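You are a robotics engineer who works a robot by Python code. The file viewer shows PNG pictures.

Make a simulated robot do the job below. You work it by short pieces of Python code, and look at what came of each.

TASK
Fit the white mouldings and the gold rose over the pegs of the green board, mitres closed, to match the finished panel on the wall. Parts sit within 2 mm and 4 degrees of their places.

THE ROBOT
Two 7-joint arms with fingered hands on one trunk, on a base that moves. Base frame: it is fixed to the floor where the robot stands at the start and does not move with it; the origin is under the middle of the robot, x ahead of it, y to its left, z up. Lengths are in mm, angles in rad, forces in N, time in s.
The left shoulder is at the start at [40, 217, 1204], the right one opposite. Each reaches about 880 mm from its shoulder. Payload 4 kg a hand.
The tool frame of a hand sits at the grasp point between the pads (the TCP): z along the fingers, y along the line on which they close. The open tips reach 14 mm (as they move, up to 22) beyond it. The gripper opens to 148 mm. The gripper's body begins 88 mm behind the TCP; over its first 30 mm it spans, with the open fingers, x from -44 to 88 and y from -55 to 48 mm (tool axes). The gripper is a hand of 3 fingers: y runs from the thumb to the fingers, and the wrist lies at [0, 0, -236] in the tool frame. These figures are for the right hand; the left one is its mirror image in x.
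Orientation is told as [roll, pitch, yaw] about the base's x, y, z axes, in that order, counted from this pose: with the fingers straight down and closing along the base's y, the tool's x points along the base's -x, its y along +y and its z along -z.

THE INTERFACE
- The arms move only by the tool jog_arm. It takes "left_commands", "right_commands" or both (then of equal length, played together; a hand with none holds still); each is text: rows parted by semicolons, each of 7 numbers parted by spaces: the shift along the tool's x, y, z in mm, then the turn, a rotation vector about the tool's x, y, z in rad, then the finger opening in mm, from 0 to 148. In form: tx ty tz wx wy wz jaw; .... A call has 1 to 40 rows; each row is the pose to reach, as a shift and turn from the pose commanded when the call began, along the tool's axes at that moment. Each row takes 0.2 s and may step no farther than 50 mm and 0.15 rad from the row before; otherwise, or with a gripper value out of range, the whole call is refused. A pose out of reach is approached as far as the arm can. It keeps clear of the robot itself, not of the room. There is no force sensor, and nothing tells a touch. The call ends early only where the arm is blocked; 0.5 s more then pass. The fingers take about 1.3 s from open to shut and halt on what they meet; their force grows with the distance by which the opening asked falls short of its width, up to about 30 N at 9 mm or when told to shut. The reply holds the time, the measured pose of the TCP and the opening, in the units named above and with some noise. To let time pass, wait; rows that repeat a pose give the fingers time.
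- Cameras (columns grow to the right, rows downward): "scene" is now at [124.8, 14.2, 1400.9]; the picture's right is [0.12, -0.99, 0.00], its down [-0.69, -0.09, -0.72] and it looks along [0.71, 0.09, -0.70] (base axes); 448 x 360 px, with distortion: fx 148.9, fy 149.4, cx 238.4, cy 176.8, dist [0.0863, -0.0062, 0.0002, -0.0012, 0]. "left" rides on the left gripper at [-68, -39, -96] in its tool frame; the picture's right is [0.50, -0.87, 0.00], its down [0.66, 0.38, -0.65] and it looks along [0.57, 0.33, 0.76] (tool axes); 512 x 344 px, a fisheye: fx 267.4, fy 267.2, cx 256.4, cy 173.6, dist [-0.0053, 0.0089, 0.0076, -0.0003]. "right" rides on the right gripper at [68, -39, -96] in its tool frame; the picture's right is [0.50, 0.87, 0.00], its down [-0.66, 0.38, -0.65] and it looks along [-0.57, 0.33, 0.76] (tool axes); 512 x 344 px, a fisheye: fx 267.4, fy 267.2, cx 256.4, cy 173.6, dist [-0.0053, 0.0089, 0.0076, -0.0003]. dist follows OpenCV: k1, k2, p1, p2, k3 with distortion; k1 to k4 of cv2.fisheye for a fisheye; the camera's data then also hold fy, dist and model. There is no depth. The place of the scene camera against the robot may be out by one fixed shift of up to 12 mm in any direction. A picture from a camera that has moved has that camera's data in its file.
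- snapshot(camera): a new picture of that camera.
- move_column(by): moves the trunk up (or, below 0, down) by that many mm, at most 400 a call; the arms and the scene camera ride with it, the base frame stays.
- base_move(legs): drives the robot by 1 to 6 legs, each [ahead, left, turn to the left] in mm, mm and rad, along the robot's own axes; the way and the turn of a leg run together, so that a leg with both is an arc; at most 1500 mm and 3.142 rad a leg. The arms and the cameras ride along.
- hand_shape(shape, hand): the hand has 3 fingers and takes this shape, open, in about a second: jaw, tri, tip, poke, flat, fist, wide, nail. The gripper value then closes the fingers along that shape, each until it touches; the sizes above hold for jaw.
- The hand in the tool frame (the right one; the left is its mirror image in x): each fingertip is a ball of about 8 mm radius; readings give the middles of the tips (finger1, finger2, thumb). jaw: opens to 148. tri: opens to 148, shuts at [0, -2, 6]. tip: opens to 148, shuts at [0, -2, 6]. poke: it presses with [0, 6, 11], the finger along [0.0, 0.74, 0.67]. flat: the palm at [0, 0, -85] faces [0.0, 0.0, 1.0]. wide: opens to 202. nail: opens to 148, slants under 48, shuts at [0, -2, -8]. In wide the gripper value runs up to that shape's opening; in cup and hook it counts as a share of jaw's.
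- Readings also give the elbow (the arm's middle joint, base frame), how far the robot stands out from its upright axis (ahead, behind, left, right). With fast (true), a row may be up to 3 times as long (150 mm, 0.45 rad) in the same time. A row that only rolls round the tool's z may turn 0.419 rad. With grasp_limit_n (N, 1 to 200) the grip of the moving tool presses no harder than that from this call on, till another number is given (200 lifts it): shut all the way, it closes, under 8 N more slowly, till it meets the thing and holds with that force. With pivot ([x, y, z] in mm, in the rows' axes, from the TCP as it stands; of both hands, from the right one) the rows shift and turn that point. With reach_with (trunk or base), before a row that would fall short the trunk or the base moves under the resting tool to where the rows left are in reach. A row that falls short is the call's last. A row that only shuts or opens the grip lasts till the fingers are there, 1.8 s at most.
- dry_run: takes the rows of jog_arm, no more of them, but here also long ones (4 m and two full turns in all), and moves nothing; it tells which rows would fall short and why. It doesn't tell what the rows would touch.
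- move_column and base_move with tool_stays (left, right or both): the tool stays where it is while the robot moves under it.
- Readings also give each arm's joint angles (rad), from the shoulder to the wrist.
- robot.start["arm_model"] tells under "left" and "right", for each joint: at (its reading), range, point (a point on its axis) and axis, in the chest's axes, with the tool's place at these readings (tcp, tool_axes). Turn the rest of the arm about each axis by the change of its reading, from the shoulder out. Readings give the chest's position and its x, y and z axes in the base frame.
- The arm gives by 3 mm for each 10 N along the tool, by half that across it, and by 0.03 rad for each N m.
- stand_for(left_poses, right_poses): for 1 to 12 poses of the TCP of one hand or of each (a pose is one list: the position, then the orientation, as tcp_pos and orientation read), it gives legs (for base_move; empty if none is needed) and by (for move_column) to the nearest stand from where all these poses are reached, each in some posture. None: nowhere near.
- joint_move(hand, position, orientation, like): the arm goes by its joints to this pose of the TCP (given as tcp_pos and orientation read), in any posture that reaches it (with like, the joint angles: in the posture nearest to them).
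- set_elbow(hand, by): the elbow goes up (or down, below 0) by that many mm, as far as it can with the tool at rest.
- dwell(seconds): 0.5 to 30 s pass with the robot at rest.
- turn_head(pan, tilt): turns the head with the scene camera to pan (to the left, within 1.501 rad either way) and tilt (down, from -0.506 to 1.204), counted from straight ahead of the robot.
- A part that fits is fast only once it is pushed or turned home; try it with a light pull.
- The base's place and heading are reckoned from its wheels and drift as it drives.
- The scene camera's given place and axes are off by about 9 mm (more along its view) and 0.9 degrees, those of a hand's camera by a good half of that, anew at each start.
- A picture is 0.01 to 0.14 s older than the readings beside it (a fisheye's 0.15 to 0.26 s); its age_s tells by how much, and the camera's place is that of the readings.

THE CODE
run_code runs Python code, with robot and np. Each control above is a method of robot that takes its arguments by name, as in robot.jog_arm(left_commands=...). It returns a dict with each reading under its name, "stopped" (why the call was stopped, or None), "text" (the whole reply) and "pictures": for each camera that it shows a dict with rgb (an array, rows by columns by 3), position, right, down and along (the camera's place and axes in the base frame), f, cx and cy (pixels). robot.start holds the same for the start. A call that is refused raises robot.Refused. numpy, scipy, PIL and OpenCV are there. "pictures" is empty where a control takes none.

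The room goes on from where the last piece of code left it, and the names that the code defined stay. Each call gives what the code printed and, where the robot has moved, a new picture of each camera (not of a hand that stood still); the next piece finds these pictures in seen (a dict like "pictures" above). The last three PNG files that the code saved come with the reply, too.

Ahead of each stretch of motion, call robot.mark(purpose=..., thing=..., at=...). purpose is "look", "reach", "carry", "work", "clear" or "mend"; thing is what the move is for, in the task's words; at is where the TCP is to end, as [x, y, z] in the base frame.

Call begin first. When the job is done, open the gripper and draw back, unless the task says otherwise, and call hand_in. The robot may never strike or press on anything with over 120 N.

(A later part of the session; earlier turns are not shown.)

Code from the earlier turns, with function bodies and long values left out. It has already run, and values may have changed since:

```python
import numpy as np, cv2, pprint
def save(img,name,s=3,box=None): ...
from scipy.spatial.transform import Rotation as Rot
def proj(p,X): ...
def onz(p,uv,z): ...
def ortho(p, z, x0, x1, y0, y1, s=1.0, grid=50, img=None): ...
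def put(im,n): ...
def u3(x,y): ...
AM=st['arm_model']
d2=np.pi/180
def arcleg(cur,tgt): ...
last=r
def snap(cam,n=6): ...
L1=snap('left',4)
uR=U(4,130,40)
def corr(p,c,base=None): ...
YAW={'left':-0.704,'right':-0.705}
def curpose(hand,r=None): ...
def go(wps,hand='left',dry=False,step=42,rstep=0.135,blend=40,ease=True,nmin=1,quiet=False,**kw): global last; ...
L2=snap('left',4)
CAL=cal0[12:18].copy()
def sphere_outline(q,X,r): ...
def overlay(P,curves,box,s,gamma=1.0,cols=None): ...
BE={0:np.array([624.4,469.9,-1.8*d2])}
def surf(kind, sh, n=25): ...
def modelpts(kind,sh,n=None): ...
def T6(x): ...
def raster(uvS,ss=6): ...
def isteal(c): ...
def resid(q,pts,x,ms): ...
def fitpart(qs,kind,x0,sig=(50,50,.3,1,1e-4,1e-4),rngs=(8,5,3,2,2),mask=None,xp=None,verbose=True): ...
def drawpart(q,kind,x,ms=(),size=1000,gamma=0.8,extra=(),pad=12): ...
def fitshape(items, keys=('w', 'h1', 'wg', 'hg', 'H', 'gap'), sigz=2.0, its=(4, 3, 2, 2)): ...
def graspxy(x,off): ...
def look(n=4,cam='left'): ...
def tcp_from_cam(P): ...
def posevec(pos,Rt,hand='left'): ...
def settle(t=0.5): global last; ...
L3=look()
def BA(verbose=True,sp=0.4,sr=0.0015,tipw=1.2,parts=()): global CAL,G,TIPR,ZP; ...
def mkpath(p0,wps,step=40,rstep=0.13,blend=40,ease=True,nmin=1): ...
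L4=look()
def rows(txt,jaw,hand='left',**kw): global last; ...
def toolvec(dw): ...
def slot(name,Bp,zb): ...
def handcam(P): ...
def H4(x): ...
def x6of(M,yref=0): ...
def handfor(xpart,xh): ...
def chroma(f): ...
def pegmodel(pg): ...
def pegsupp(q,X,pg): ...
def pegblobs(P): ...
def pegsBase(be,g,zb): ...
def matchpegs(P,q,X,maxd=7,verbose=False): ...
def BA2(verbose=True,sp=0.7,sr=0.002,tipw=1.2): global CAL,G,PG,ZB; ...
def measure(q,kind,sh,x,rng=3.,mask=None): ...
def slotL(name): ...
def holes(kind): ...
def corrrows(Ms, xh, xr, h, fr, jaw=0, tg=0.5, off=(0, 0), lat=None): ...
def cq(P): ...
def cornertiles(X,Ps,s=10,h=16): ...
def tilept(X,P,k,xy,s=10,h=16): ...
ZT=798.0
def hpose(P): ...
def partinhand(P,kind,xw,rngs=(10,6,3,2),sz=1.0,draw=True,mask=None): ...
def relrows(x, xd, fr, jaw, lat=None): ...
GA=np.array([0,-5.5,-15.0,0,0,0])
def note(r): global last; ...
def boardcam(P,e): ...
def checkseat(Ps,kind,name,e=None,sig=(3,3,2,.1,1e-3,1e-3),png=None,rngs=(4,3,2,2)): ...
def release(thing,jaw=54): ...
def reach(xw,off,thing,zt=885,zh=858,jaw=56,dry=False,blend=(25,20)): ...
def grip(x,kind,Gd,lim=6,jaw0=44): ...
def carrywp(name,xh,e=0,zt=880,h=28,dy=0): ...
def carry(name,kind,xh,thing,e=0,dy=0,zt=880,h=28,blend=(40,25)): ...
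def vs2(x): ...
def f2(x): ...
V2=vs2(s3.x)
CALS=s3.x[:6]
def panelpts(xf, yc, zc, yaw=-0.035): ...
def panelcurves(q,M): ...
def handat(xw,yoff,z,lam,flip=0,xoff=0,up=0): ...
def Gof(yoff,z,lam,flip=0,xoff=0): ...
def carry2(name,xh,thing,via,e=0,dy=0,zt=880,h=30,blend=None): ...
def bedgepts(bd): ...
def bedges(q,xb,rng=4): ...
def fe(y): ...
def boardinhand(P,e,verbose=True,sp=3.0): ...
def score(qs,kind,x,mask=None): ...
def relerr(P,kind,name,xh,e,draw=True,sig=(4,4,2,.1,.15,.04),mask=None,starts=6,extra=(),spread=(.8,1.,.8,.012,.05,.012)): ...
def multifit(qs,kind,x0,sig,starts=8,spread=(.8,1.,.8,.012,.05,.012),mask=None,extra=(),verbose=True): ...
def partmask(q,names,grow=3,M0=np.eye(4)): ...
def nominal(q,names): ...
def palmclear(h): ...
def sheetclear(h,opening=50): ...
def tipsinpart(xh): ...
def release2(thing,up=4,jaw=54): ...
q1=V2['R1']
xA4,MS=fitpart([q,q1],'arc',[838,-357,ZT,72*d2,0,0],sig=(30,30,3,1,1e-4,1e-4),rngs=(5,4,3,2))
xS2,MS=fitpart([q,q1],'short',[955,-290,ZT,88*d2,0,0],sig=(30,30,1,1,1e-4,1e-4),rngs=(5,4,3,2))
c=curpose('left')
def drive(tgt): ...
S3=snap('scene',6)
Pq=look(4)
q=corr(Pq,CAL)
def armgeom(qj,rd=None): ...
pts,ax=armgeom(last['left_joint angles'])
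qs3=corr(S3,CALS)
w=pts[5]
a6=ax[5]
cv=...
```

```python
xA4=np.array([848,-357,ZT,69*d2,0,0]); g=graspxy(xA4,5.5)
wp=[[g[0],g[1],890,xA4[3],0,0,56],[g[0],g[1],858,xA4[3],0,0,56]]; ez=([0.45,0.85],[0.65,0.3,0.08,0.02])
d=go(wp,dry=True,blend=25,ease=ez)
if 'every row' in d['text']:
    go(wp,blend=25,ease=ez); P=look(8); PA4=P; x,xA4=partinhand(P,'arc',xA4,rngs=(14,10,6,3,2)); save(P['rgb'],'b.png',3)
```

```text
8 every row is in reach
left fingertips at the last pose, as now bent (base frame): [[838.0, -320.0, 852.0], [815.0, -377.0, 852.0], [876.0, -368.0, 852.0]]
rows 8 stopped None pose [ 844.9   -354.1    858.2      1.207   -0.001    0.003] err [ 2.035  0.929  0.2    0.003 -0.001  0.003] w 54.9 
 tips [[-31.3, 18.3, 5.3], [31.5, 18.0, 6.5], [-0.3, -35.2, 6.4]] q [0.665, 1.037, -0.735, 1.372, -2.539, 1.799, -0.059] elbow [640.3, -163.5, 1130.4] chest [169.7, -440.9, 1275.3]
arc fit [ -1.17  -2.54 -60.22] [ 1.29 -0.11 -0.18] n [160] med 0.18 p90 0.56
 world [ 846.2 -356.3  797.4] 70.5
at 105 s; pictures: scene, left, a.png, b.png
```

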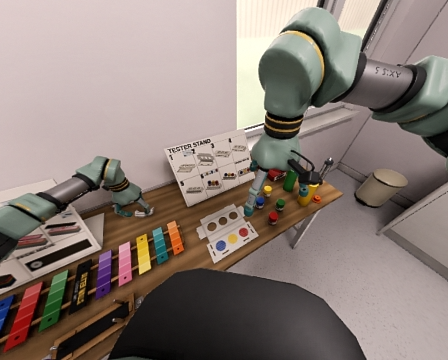

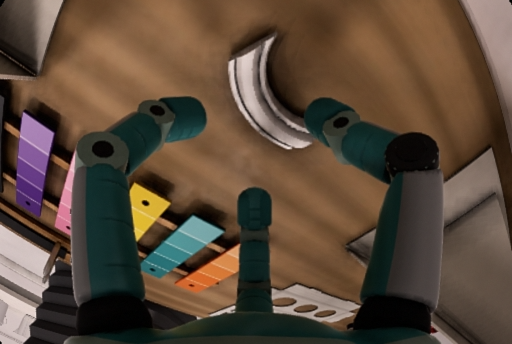

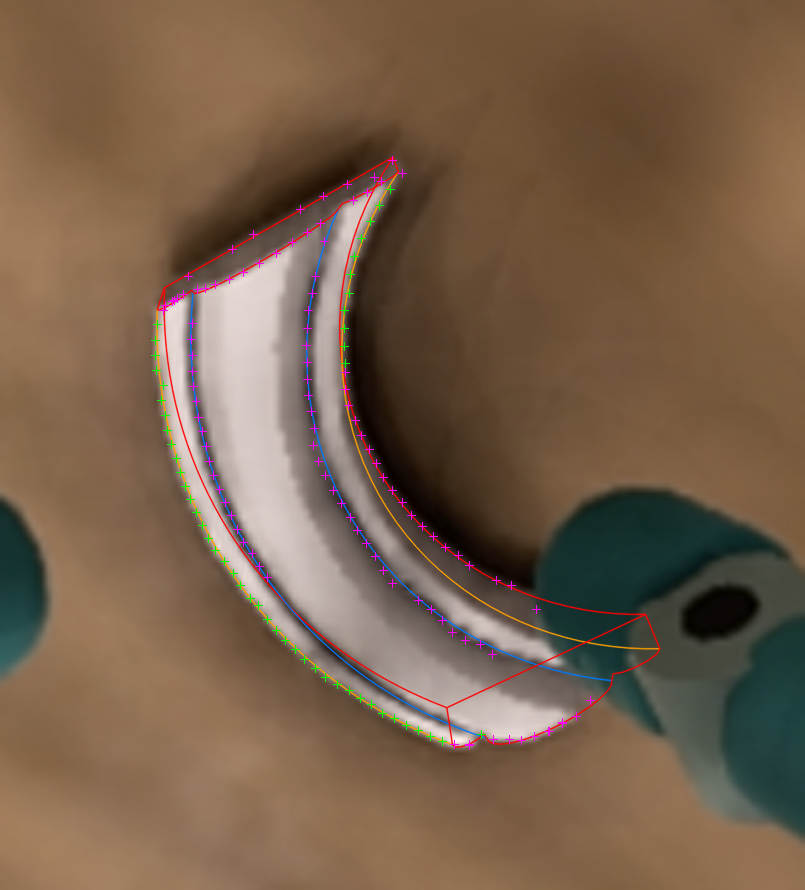

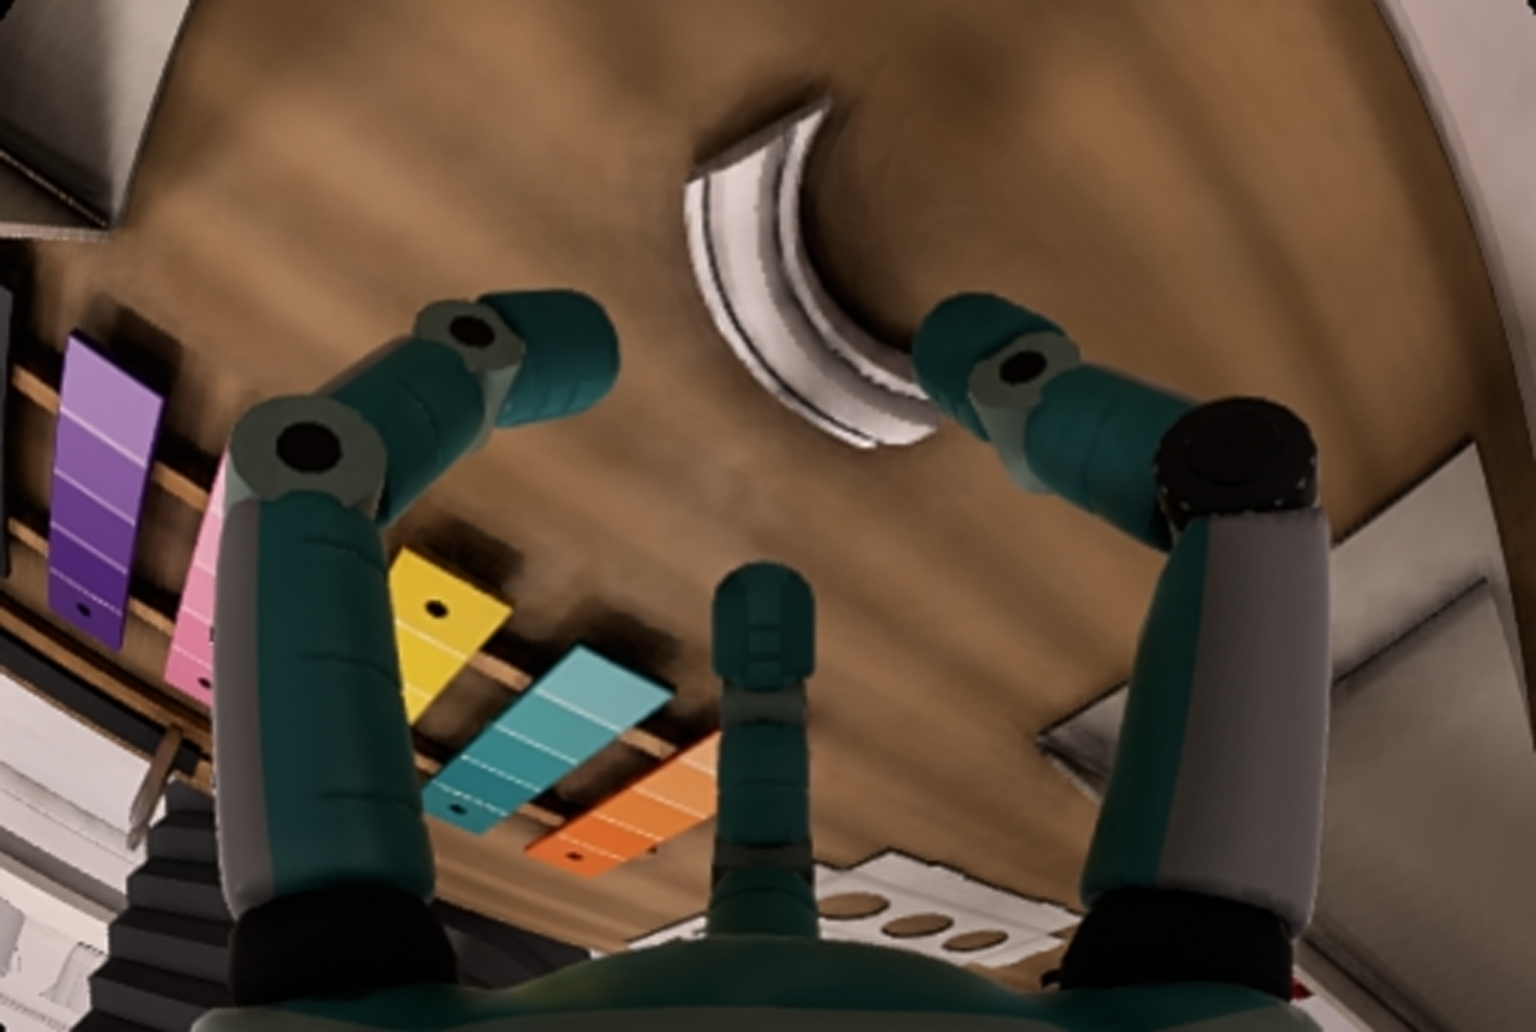

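```python
r=rows(relrows(x,GA+[0,0,-1.3,0,0,0],[.25,.6,.87,.98,1],[56,54,50,48,48]),48)
P=look(6); x,xA4=partinhand(P,'arc',xA4,rngs=(6,4,3,2),draw=False)
if abs(x[2]+16.5)<2 and np.hypot(x[0],x[1]+5.5)<4:
    txt=relrows(x,GA+[0,0,-.3,0,0,0],[1,1,1],[44,0,0]); rows(txt,0,grasp_limit_n=5)
    P=look(6); xh,MS=fitpart([handcam(P)],'arc',GA+[0,-.5,-.8,0,0,0],sig=(5,5,1,.2,.03,.03),rngs=(6,3,2,2)); put(drawpart(handcam(P),'arc',xh,MS[0],pad=30),'a.png'); print(tipsinpart(xh))
```

```text
stopped None pose [ 839.3   -354.3    814.7      1.225    0.006   -0.001] w 48.3 tips [[-26.4, 15.0, 6.0], [27.4, 15.2, 5.9], [0.0, -31.3, 6.2]] t 106.6
arc fit [ -0.4   -5.94 -17.01] [-0.19 -0.06  0.26] n [138] med 0.21 p90 1.11
 world [ 845.2 -356.5  797.5] 70.0
stopped None pose [ 839.6   -355.8    813.1      1.227   -0.003   -0.002] w 36.9 tips [[-17.8, 10.6, 4.2], [17.7, 10.9, 4.0], [-0.5, -24.1, 2.8]] t 107.8
arc fit [  1.16  -5.2  -14.85] [-1.67 -0.51 -0.43] n [121] med 0.16 p90 0.76
[[16.3, 16.2, 10.7], [-19.2, 15.5, 11.1], [-0.0, -19.0, 11.9]]
at 108 s; pictures: scene, left, a.png
```

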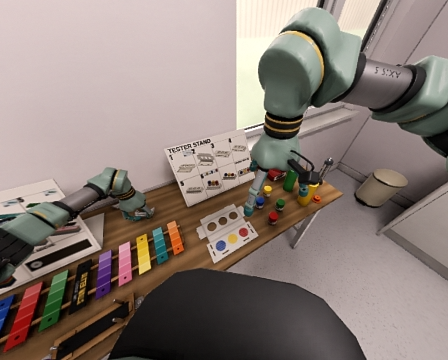

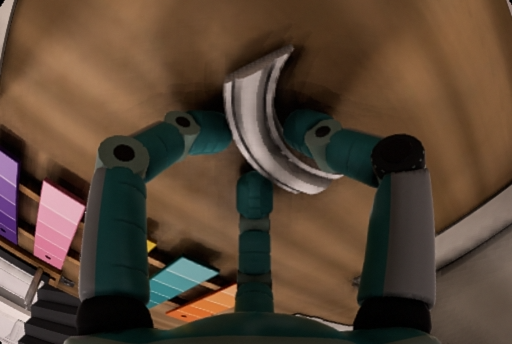

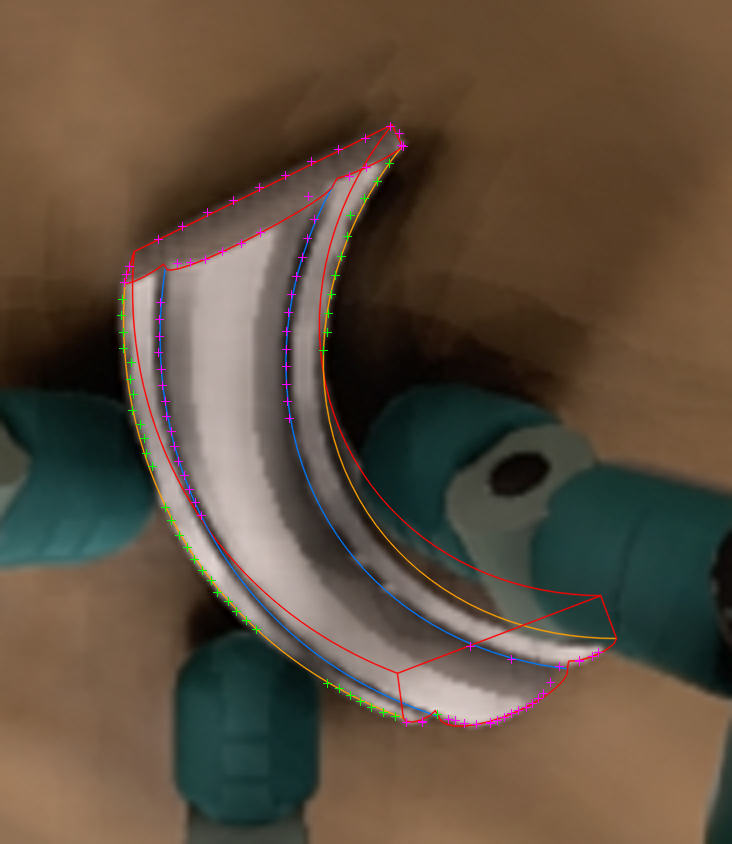

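```python
robot.mark(purpose='carry',thing='white corner moulding',at=[565,571,831])
c=curpose('left')
r=go([[c[0],c[1],900,c[3],0,0,0],[680,-250,925,140*d2,0,0,0]],blend=45,ease=([0.2,0.55],[0.7,0.3]))
r=drive([178,130,-0.701])
P=look(6); PF0=P
xh,MS=fitpart([handcam(P)],'arc',xh,sig=(5,5,1,.2,.05,.05),rngs=(6,3,2,2)); save(P['rgb'],'b.png',3)
```

```text
rows 13 stopped None pose [ 679.7   -249.5    923.1      2.442    0.003    0.001] err [-0.3    0.5   -1.9   -0.001  0.003  0.001] w 30.7 
 tips [[-15.8, 9.2, 3.9], [16.8, 9.0, 3.5], [-0.3, -23.6, 5.5]] q [-0.147, 1.794, -0.511, 2.164, -2.056, 1.056, 1.909] elbow [593.2, -46.8, 1336.6] chest [169.8, -441.5, 1275.9]
stopped None pose [688.7   308.3   924.5     2.444   0.003  -0.001] w 30.7 base [174.3, 120.3, -0.695] chest [177.9, 115.3, 1276.0]
arc fit [  1.76  -4.53 -17.92] [-4.66 -0.94  1.58] n [105] med 0.29 p90 0.92
at 115 s; pictures: scene, right, left, b.png
```

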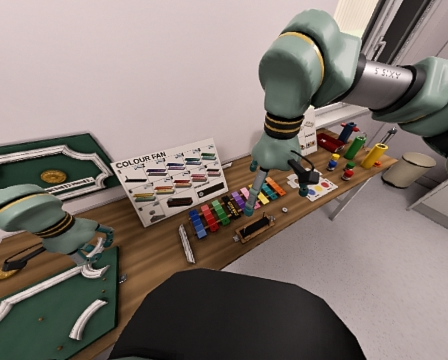

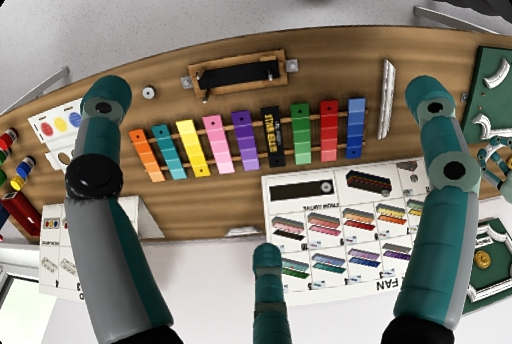

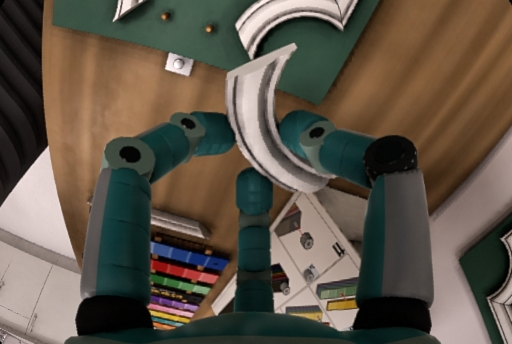

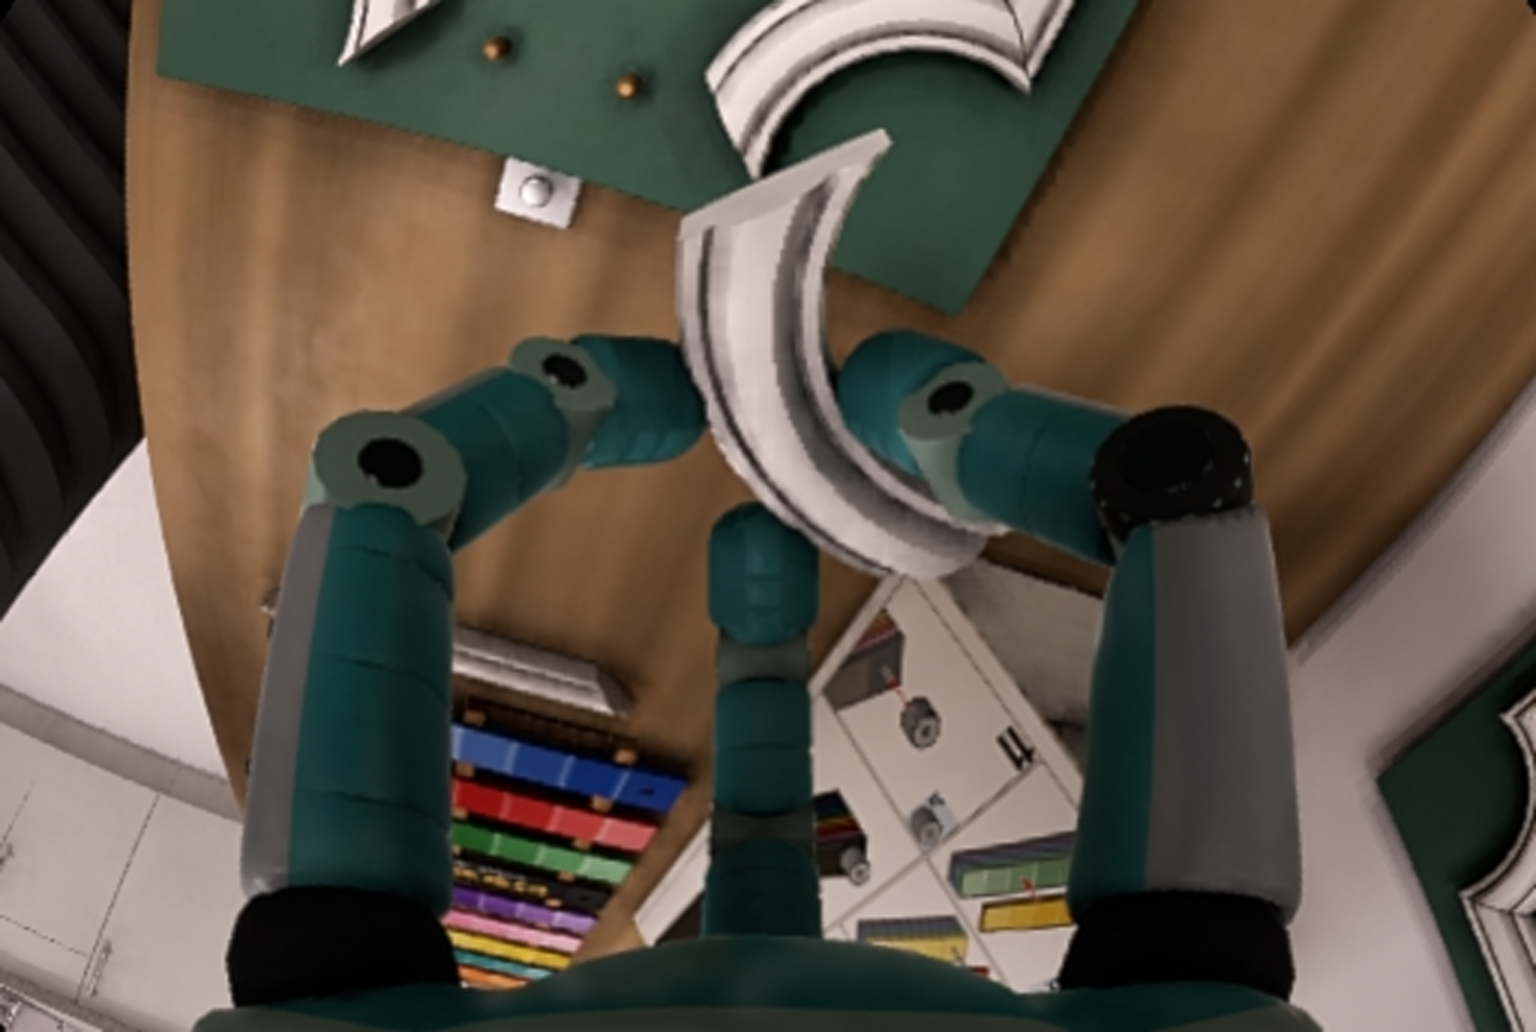

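```python
def relocate(P,e0,e1):
    xb=boardinhand(P,e0); w=x6of(H4(hpose(P))@H4(xb)); BE[e1]=np.array([w[0],w[1],w[3]]); print('board',w.round(3),'was',BE[e0])
relocate(PF0,0,1)
xh=np.array([1.2,-5.2,-15.4,-1.7*d2,0,0])
wp=carrywp('NL',xh,1,885,34)[1:]; ez=([0.45,0.85],[0.65,0.3,0.08,0.02])
d=go(wp,dry=True,blend=25,ease=ez)
if 'every row' in d['text']:
    go(wp,blend=25,ease=ez); P=look(8); P['e']=1; PF1=P
    xh,Ms,xr=relerr(P,'arc','NL',xh,1,starts=4,sig=(2,3,1.2,.1,.05,.04),spread=(.5,.6,.5,.012,.02,.012))
```

```text
pegs [3, 4] edges 68 med 0.17 shift [-0.246  0.113 -0.947 -0.003 -0.001 -0.004] sd [0.28 0.23 0.79]
board [627.249 473.173 815.815  -0.03    0.003   0.002] was [623.804 478.225  -0.034]
15 every row is in reach
left fingertips at the last pose, as now bent (base frame): [[569.0, 553.0, 861.0], [593.0, 577.0, 861.0], [558.0, 587.0, 860.0]]
rows 15 stopped None pose [572.5   572.2   864.1     3.928   0.002   0.004] err [-1.407  2.266 -0.55   0.002  0.002  0.004] w 30.7 
 tips [[-17.4, 10.1, 4.0], [16.8, 9.0, 3.5], [0.2, -21.9, 5.0]] q [0.333, 1.95, -1.852, 1.908, -1.314, 0.086, 2.649] elbow [535.0, 554.3, 1379.2] chest [177.0, 116.4, 1278.4]
pegs [7, 8] edges 32 med 0.08 shift [ 0.112  0.148 -0.309 -0.002 -0.002 -0.002] sd [0.18 0.11 0.17]
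  score 66.4 [  2.48  -5.5  -15.21] [-3.36 -0.54 -1.03]
  score 65.8 [  2.45  -5.48 -15.33] [-3.42 -0.66 -0.91]
  score 65.4 [  2.47  -5.5  -15.29] [-3.41 -0.77 -0.93]
part in slot frame [ 2.9   0.11 33.7 ] [-1.53 -0.57 -1.  ] holes [[2.83, 0.56, 33.42], [2.81, -0.33, 34.02]]
at 119 s; pictures: scene, left, a.png
```

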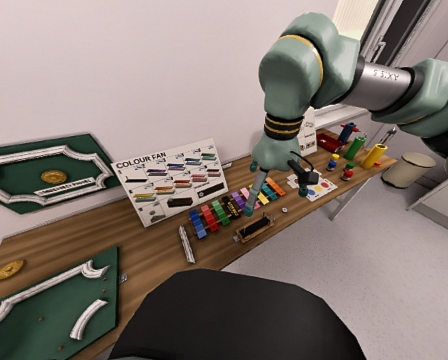

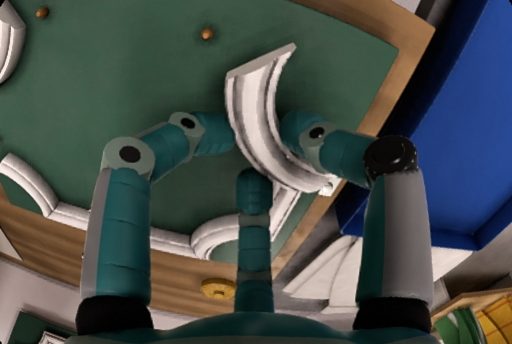

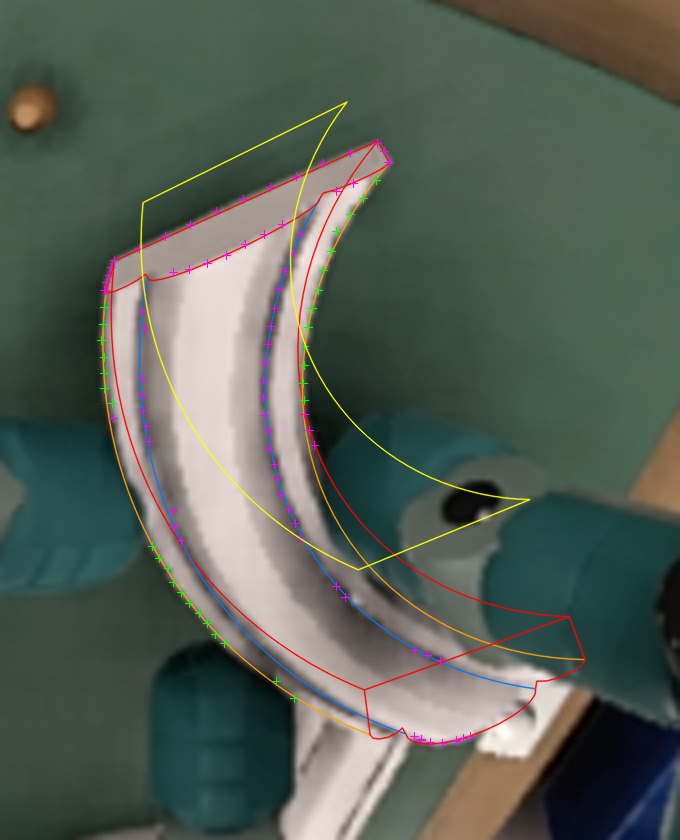

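```python
txt=corrrows(Ms,xh,xr,12.5,[.3,.7,.93,1,1],off=(1.4,0),tg=0.4); d=robot.dry_run(left_commands=txt); print(d['text'][:200])
xg=xh.copy(); SG=(0.8,2,0.7,.05,.04,.03); SP=(.3,.4,.3,.008,.02,.01)
if 'every row' in d['text']:
    r=rows(txt,0); print(last['left_joint angles'])
    P=look(8); P['e']=1; xh,Ms,xr=relerr(P,'arc','NL',xg,1,starts=3,sig=SG,spread=SP)
```

```text
every row is in reach
left fingertips at the last pose, as now bent (base frame): [[570.0, 554.0, 839.0], [593.0, 578.0, 840.0], [558.0, 588.0, 838.0]]
stopped None pose [574.6   572.8   844.5     3.956   0.001  -0.004] w 30.7 tips [[-17.4, 10.1, 4.0], [16.8, 9.0, 3.5], [0.2, -21.9, 5.0]] t 119.7
[0.202, 1.881, -1.792, 1.873, -1.281, -0.016, 2.73]
pegs [7, 8] edges 35 med 0.12 shift [ 0.091  0.097 -0.363 -0.001 -0.001 -0.004] sd [0.15 0.1  0.18]
  score 67.2 [  2.29  -5.26 -15.71] [-3.67 -0.36 -0.58]
  score 67.1 [  2.31  -5.25 -15.77] [-3.73 -0.49 -0.52]
  score 65.4 [  2.32  -5.25 -15.66] [-3.66 -0.25 -0.62]
part in slot frame [ 2.01  1.24 13.33] [-0.39 -0.17 -0.15] holes [[1.99, 1.35, 13.3], [1.99, 1.13, 13.39]]
at 120 s; pictures: scene, left, a.png
```

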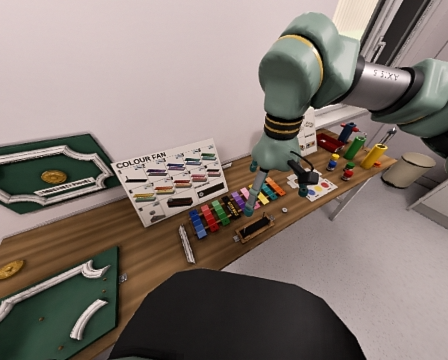

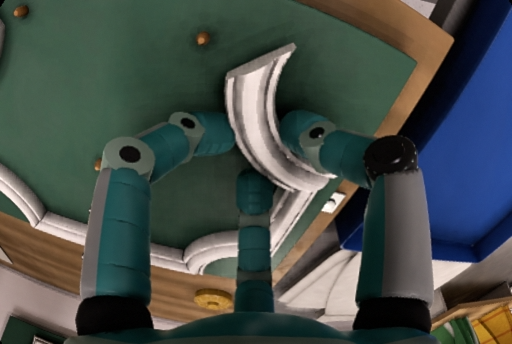

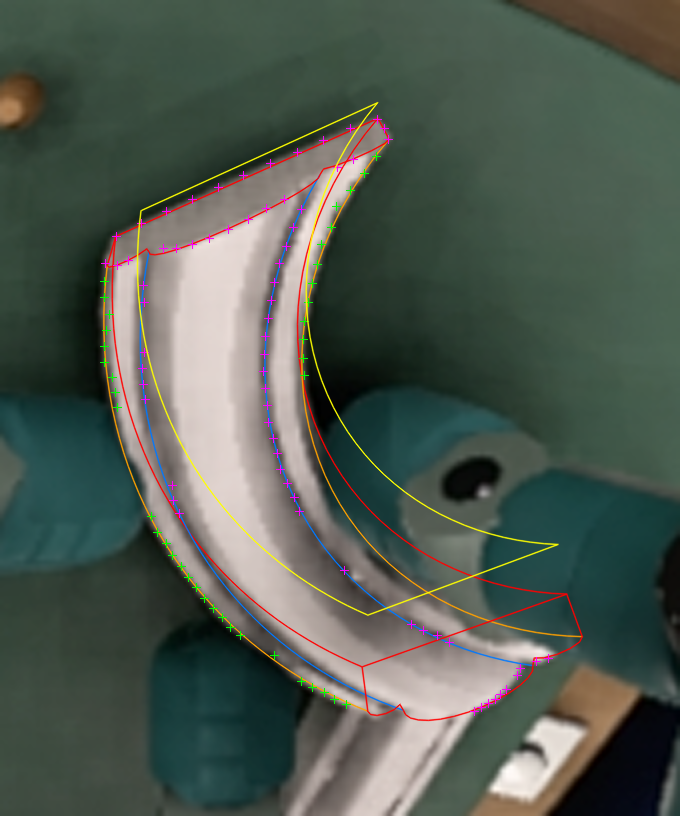

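```python
r=rows(corrrows(Ms,xh,xr,9.5,[.4,.85,1,1],off=(0.3,0),tg=0.3,lat=[.6,.95,1,1]),0)
P=look(8); P['e']=1; xh,Ms,xr=relerr(P,'arc','NL',xh,1,starts=3,sig=SG,spread=SP,draw=False)
if np.hypot(xr[0],xr[1])<1.6:
    robot.mark(purpose='work',thing='white corner moulding',at=[575,574,831])
    r=rows(corrrows(Ms,xh,xr,-2.5,[.15,.4,.67,.92,1],lat=[.8,1,1,1,1],off=(0.1,0),tg=0),0)
    P=look(8); P['e']=1; xh,Ms,xr=relerr(P,'arc','NL',xh,1,starts=3,sig=SG,spread=SP); print(x6of(Ms).round(2),tipsinpart(x6of(Ms)))
```

```text
stopped None pose [575.3   573.7   838.7     3.956   0.001  -0.004] w 30.7 tips [[-17.9, 9.8, 4.8], [16.8, 9.0, 3.5], [0.2, -21.9, 5.0]] t 120.6
pegs [7, 8] edges 32 med 0.16 shift [ 0.066  0.047 -0.364 -0.001 -0.002 -0.003] sd [0.14 0.09 0.2 ]
  score 64.5 [  2.21  -5.14 -16.12] [-3.83 -0.7  -0.27]
  score 63.7 [  2.22  -5.2  -16.04] [-3.78 -0.79 -0.31]
  score 62.7 [  2.21  -5.13 -16.12] [-3.82 -0.57 -0.35]
part in slot frame [-0.11  0.3   8.96] [-0.49 -0.47  0.17] holes [[-0.13, 0.44, 9.03], [-0.13, 0.15, 8.94]]
stopped None pose [575.8   574.9   832.9     3.968   0.006  -0.007] w 31.2 tips [[-17.9, 9.8, 4.8], [16.8, 9.0, 3.5], [0.2, -21.9, 5.0]] t 122.0
pegs [8, 16] edges 32 med 0.11 shift [ 0.04  -0.143  0.129  0.    -0.002 -0.002] sd [0.15 0.11 0.26]
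  score 58.5 [  2.48  -5.2  -15.18] [-3.64 -1.76 -1.05]
  score 57.9 [  2.48  -5.28 -15.07] [-3.54 -1.96 -1.  ]
  score 57.3 [  2.49  -5.24 -15.12] [-3.59 -1.87 -1.06]
part in slot frame [ 0.11 -0.05  1.03] [ 0.56 -1.5  -0.46] holes [[0.14, -0.22, 0.97], [0.13, 0.12, 1.23]]
[  2.39  -5.14 -16.21  -0.07  -0.    -0.01] [[14.5, 16.0, 11.3], [-20.0, 12.7, 13.0], [-1.2, -16.9, 11.2]]
at 122 s; pictures: scene, left, a.png
```

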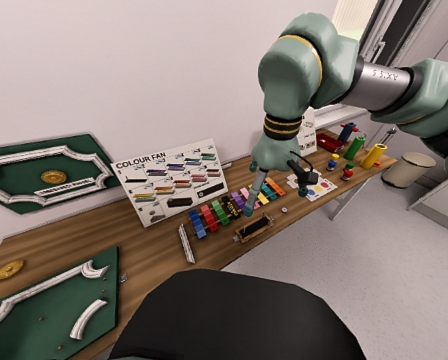

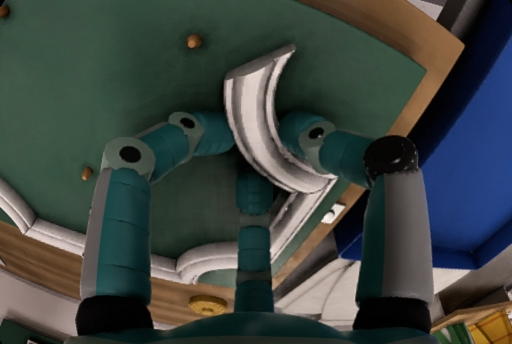

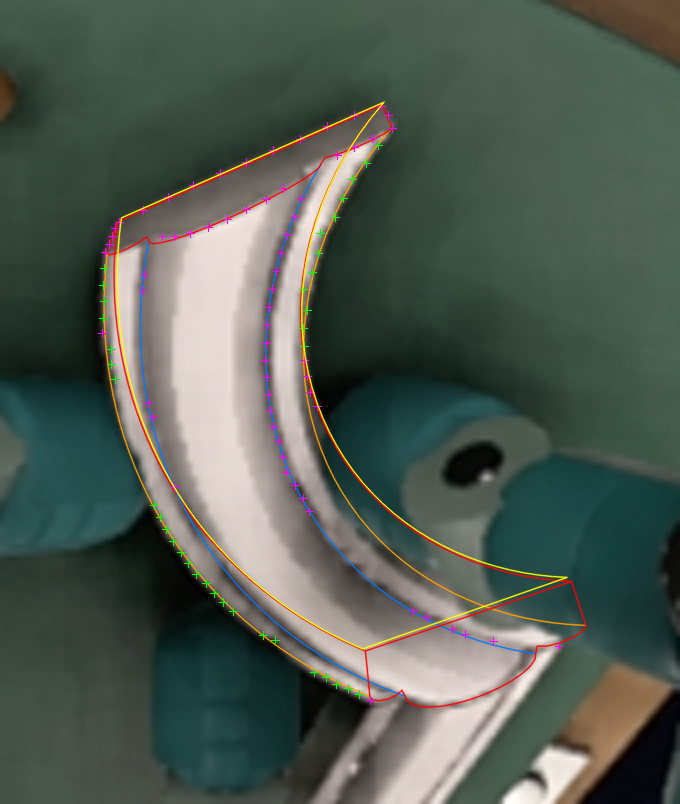

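```python
release2('white corner moulding',up=2.5)
P=look(8); P['e']=1; PF3=P
xL1,MS=fitpart([cq(L2),cq(L3),cq(L4),cq(L1)],'long',[612,88,ZT,-1*d2,0,0],sig=(30,30,1,1,1e-4,1e-4),rngs=(10,6,4,3,2)); put(drawpart(cq(L4),'long',xL1,MS[2],pad=20,size=700),'b.png')
xL1[:2]+=BE[1][:2]-BE[0][:2]; xL1[2]=ZT
hh=handat(xL1,5.5,60,0,flip=np.pi); c=curpose('left'); print(hh)
wp=[[c[0],c[1],885,c[3],0,0,54],[hh[0],hh[1],885,hh[3],0,0,54],np.r_[hh,54]]; ez=([0.12,0.4,0.8],[0.65,0.3,0.08,0.02])
d=go(wp,dry=True,blend=(25,25),ease=ez)
```

```text
stopped None pose [575.9   575.2   833.1     3.968   0.003  -0.01 ] w 55.8 tips [[-29.3, 15.9, 4.7], [27.0, 15.8, 4.7], [-0.4, -36.2, 5.1]] t 123.0
long fit [612.58  88.1  799.36] [-1.74  0.   -0.  ] n [147, 135, 178, 71] med 0.27 p90 1.0
[615.856  77.548 858.      3.111   0.      0.   ]
18 every row is in reach
left fingertips at the last pose, as now bent (base frame): [[585.0, 61.0, 851.0], [641.0, 61.0, 851.0], [616.0, 114.0, 851.0]]
at 123 s; pictures: scene, left, b.png
```

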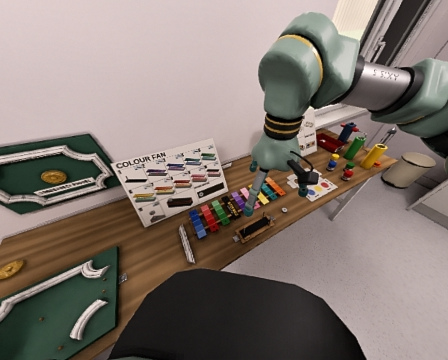

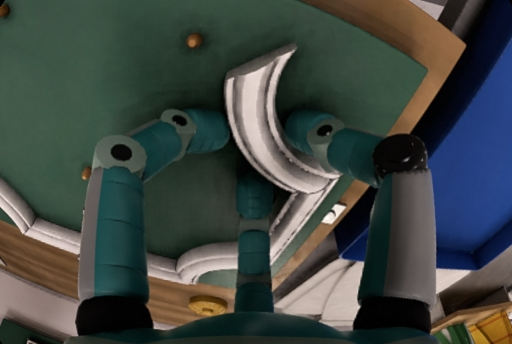

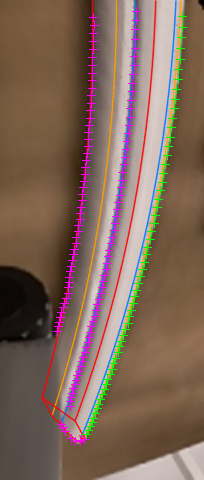

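```python
robot.mark(purpose='reach',thing='long white moulding',at=[616,78,815])
go(wp,blend=(25,25),ease=ez,grasp_limit_n=200)
P=look(8); PL1=P; x,xL1=partinhand(P,'long',xL1,rngs=(14,10,6,3,2))
```

```text
rows 18 stopped None pose [614.2    77.7   855.5     3.109   0.      0.005] err [-1.656  0.152 -2.5   -0.002  0.     0.005] w 54.2 
 tips [[-29.7, 18.1, 5.5], [29.9, 16.8, 5.6], [-0.2, -35.1, 5.7]] q [0.529, 0.833, -0.862, 2.136, 1.71, -2.178, 0.857] elbow [621.5, 358.1, 1060.6] chest [178.2, 114.7, 1277.0]
long fit [ -1.11  -4.94 -56.13] [-179.82    0.01    0.21] n [284] med 0.13 p90 0.35
 world [614.9  82.1 799.4] -1.7
at 129 s; pictures: scene, left, a.png
```

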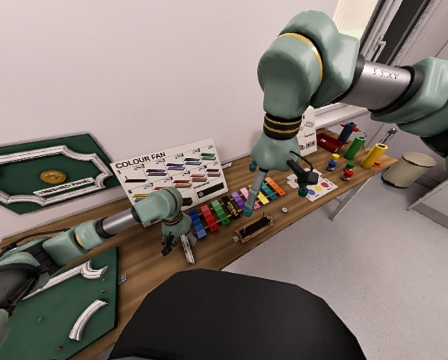

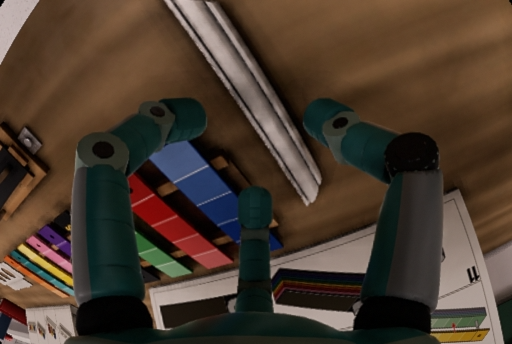

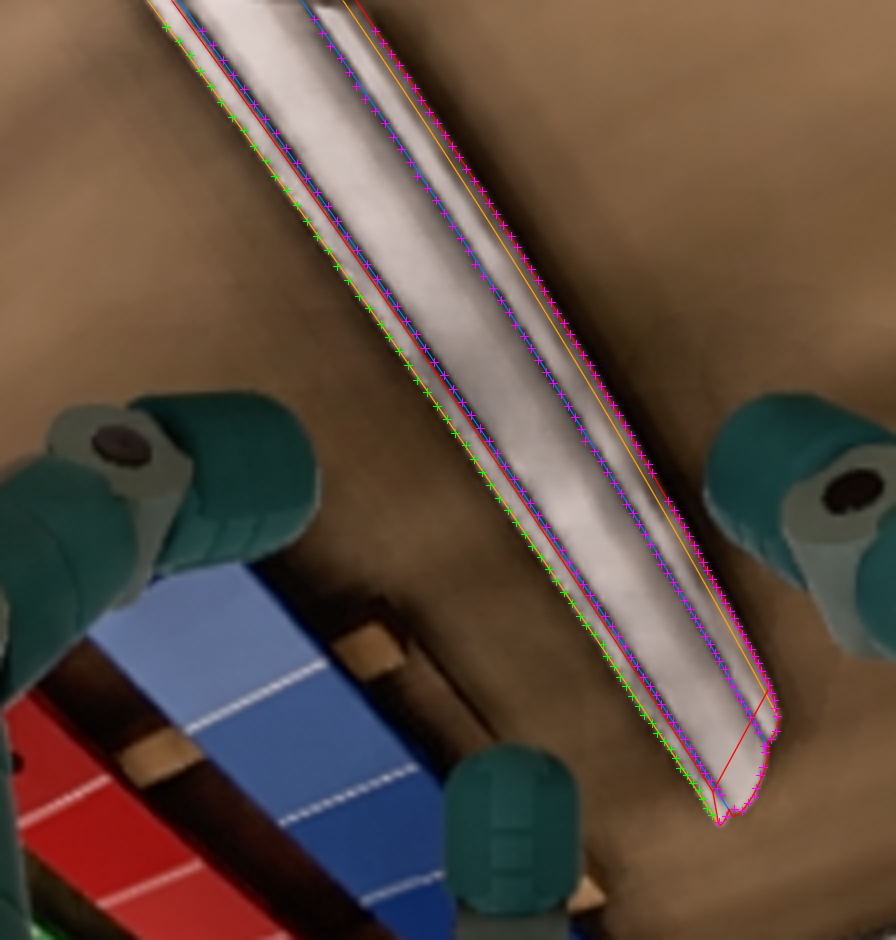

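```python
q=corr(P,CAL); save(P['rgb'],'a.png',8,(130,110,310,260))
for z in(800,806,812): print(z,onz(q,[(227,166),(221,156),(229,164),(240,180),(273,219),(188,142),(217,183)],z)[:,:2].round(1).tolist())
print(hpose(P))
```

```text
800 [[644.7, 32.5], [634.7, 34.2], [643.9, 34.9], [661.7, 32.9], [717.4, 31.4], [611.7, 21.4], [654.7, 15.3]]
806 [[641.0, 35.8], [631.4, 37.5], [640.3, 38.1], [657.3, 36.1], [710.9, 34.7], [609.2, 25.2], [650.6, 19.3]]
812 [[637.3, 39.1], [628.1, 40.7], [636.6, 41.3], [653.0, 39.4], [704.4, 38.0], [606.8, 28.9], [646.5, 23.2]]
[613.864  77.101 855.554   3.108   0.001   0.003]
at 129 s; pictures: a.png
```

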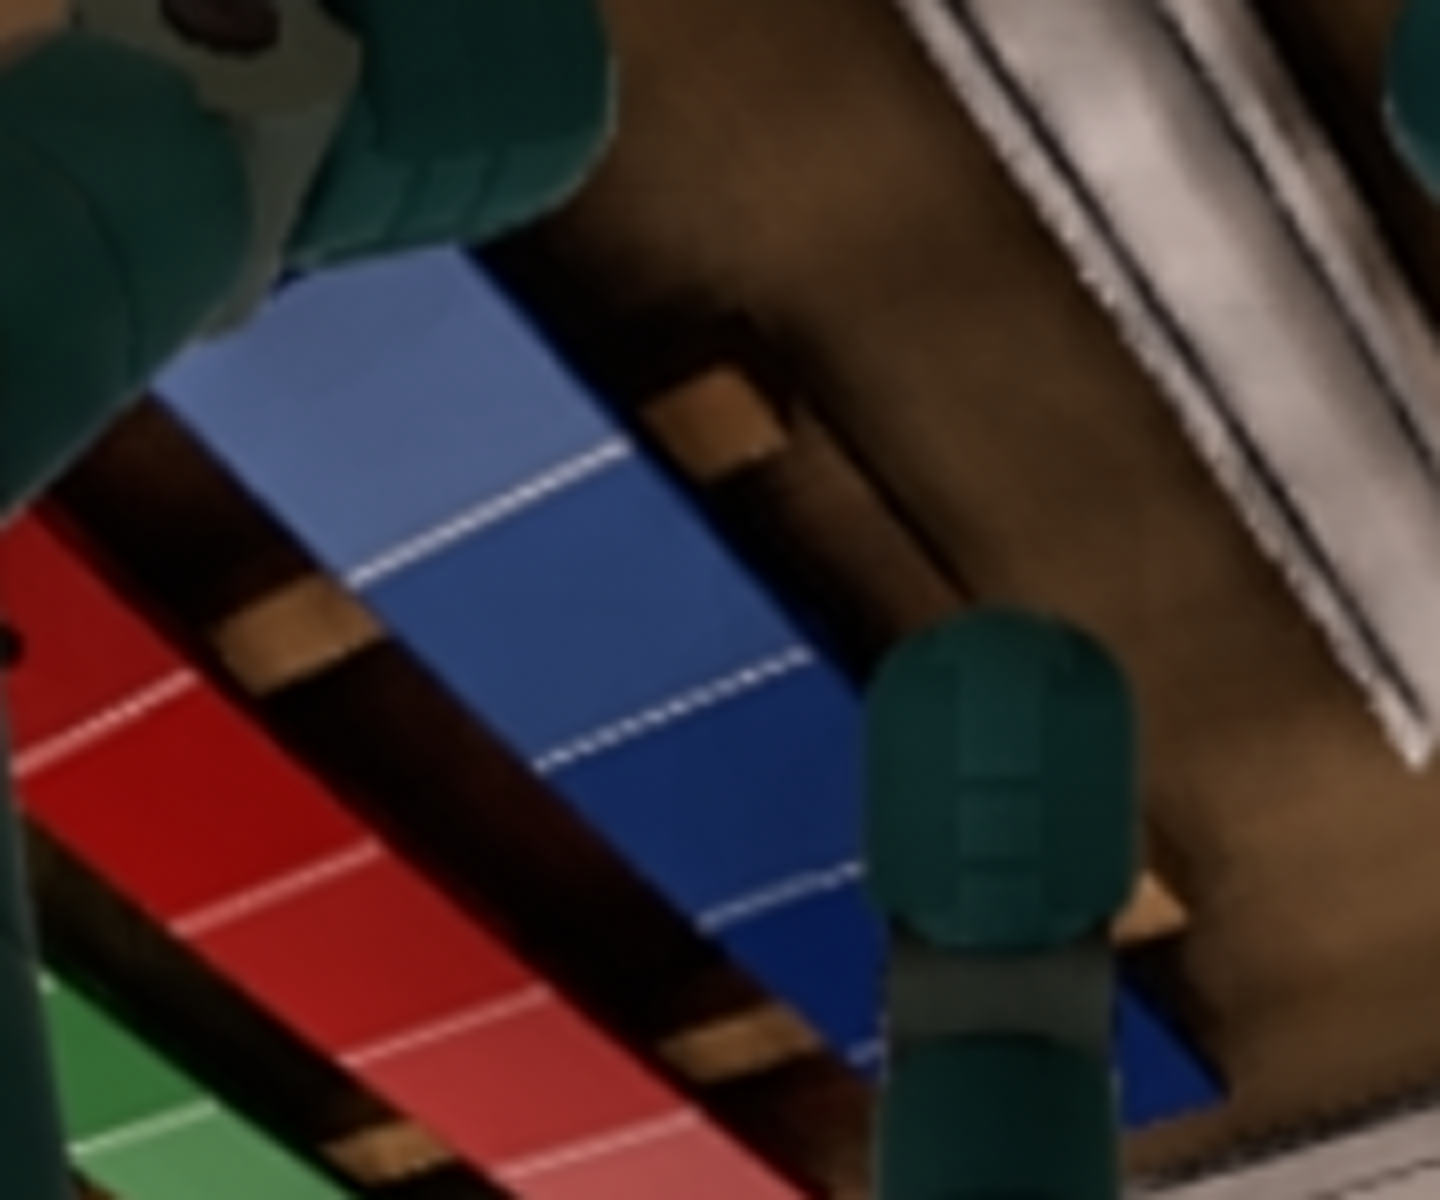

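```python
Gd=Gof(5.5,17.5,-1*d2,flip=np.pi); Gd[3]=-np.pi; print(Gd)
r=rows(relrows(x,Gd,[.25,.6,.87,.98,1],[50,48,48,48,48]),48)
P=look(6); x,xL1=partinhand(P,'long',xL1,rngs=(6,4,3,2)); print(tipsinpart(x))
```

```text
[  0.     -5.194 -17.593  -3.142   0.017   0.   ]
stopped None pose [614.7    77.3   817.5     3.111   0.016  -0.005] w 47.3 tips [[-26.9, 16.1, 6.2], [27.3, 16.1, 5.4], [0.2, -32.1, 5.5]] t 130.3
long fit [ -0.3   -5.89 -19.22] [-179.88    0.8    -0.27] n [195] med 0.11 p90 0.41
 world [615.2  82.8 797.9] -1.7
[[-27.3, -22.1, 12.6], [26.9, -22.2, 13.6], [-0.1, 26.0, 14.1]]
at 130 s; pictures: scene, left, a.png
```

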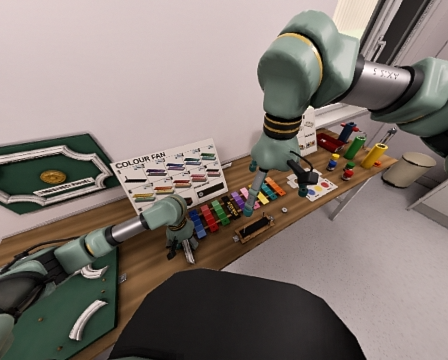

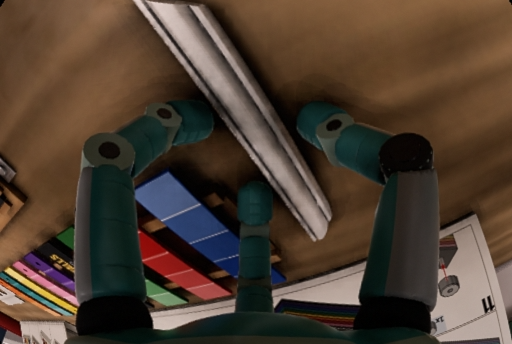

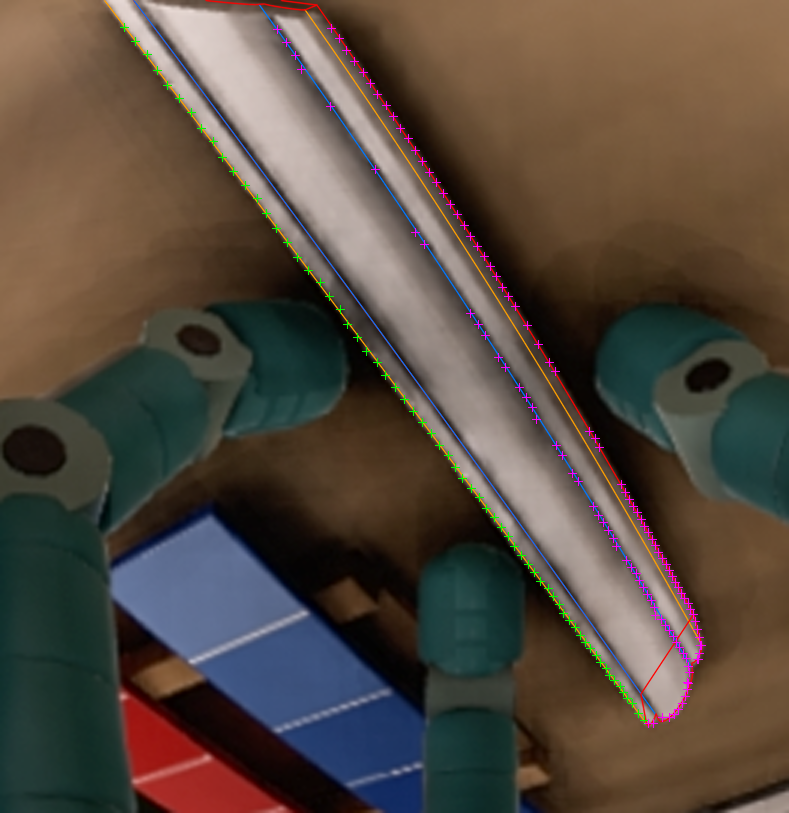

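```python
x,MS=multifit([handcam(P)],'long',x,(3,3,2,.05,.003,.003),starts=1,extra=[x+[-1.5,0,1,0,0,0],x+[-2,0,.5,0,0,0],x+[-1,0,1.5,0,0,0]]); print(tipsinpart(x))
put(drawpart(handcam(P),'long',x,MS[0],pad=30),'b.png')
dz=-x[2]-16.0
r=rows('%.2f 0 %.2f 0 0 0 42; %.2f 0 %.2f 0.005 0 0 0; %.2f 0 %.2f 0.005 0 0 0'%(-x[0]*.7,dz*.6,-x[0],dz,-x[0],dz),0,grasp_limit_n=4)
r=rows('0 0 1.2 0.012 0 0 0; 0 0 2.2 0.022 0 0 0',0)
P=look(6); xh,MS=multifit([handcam(P)],'long',np.array([0,-6.3,-16.1,-np.pi,0.03,0]),(3,3,1.5,.05,.04,.01),starts=4,spread=(1,.6,.6,.005,.01,.003)); put(drawpart(handcam(P),'long',xh,MS[0],pad=30),'a.png'); print(tipsinpart(xh))
```

```text
score 129.5 [ -1.78  -5.73 -19.84] [-179.94    0.67   -0.43]
  score 128.0 [ -1.66  -5.75 -19.75] [-179.93    0.66   -0.42]
  score 127.9 [ -0.49  -5.86 -19.34] [-179.87    0.76   -0.24]
[[-28.8, -22.0, 13.2], [25.4, -22.0, 14.4], [-1.7, 26.2, 14.6]]
stopped None pose [617.3    75.3   815.1     3.119   0.017  -0.008] w 27.8 tips [[-19.7, 11.7, 6.0], [20.0, 11.7, 6.1], [0.2, -24.2, 7.4]] t 131.5
stopped None pose [616.     75.2   814.4     3.119   0.036  -0.007] w 29.2 tips [[-15.9, 9.5, 4.8], [17.2, 10.8, 5.3], [-0.3, -22.6, 6.0]] t 132.3
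  score 106.4 [  2.5   -6.29 -15.66] [-180.87    1.35   -0.27]
  score 105.9 [  2.71  -6.3  -15.59] [-180.84    1.43   -0.18]
  score 105.8 [  2.67  -6.29 -15.67] [-180.85    1.31   -0.19]
[[-13.2, -16.2, 10.4], [19.9, -17.0, 10.0], [1.9, 16.1, 10.0]]
at 132 s; pictures: scene, left, b.png, a.png
```

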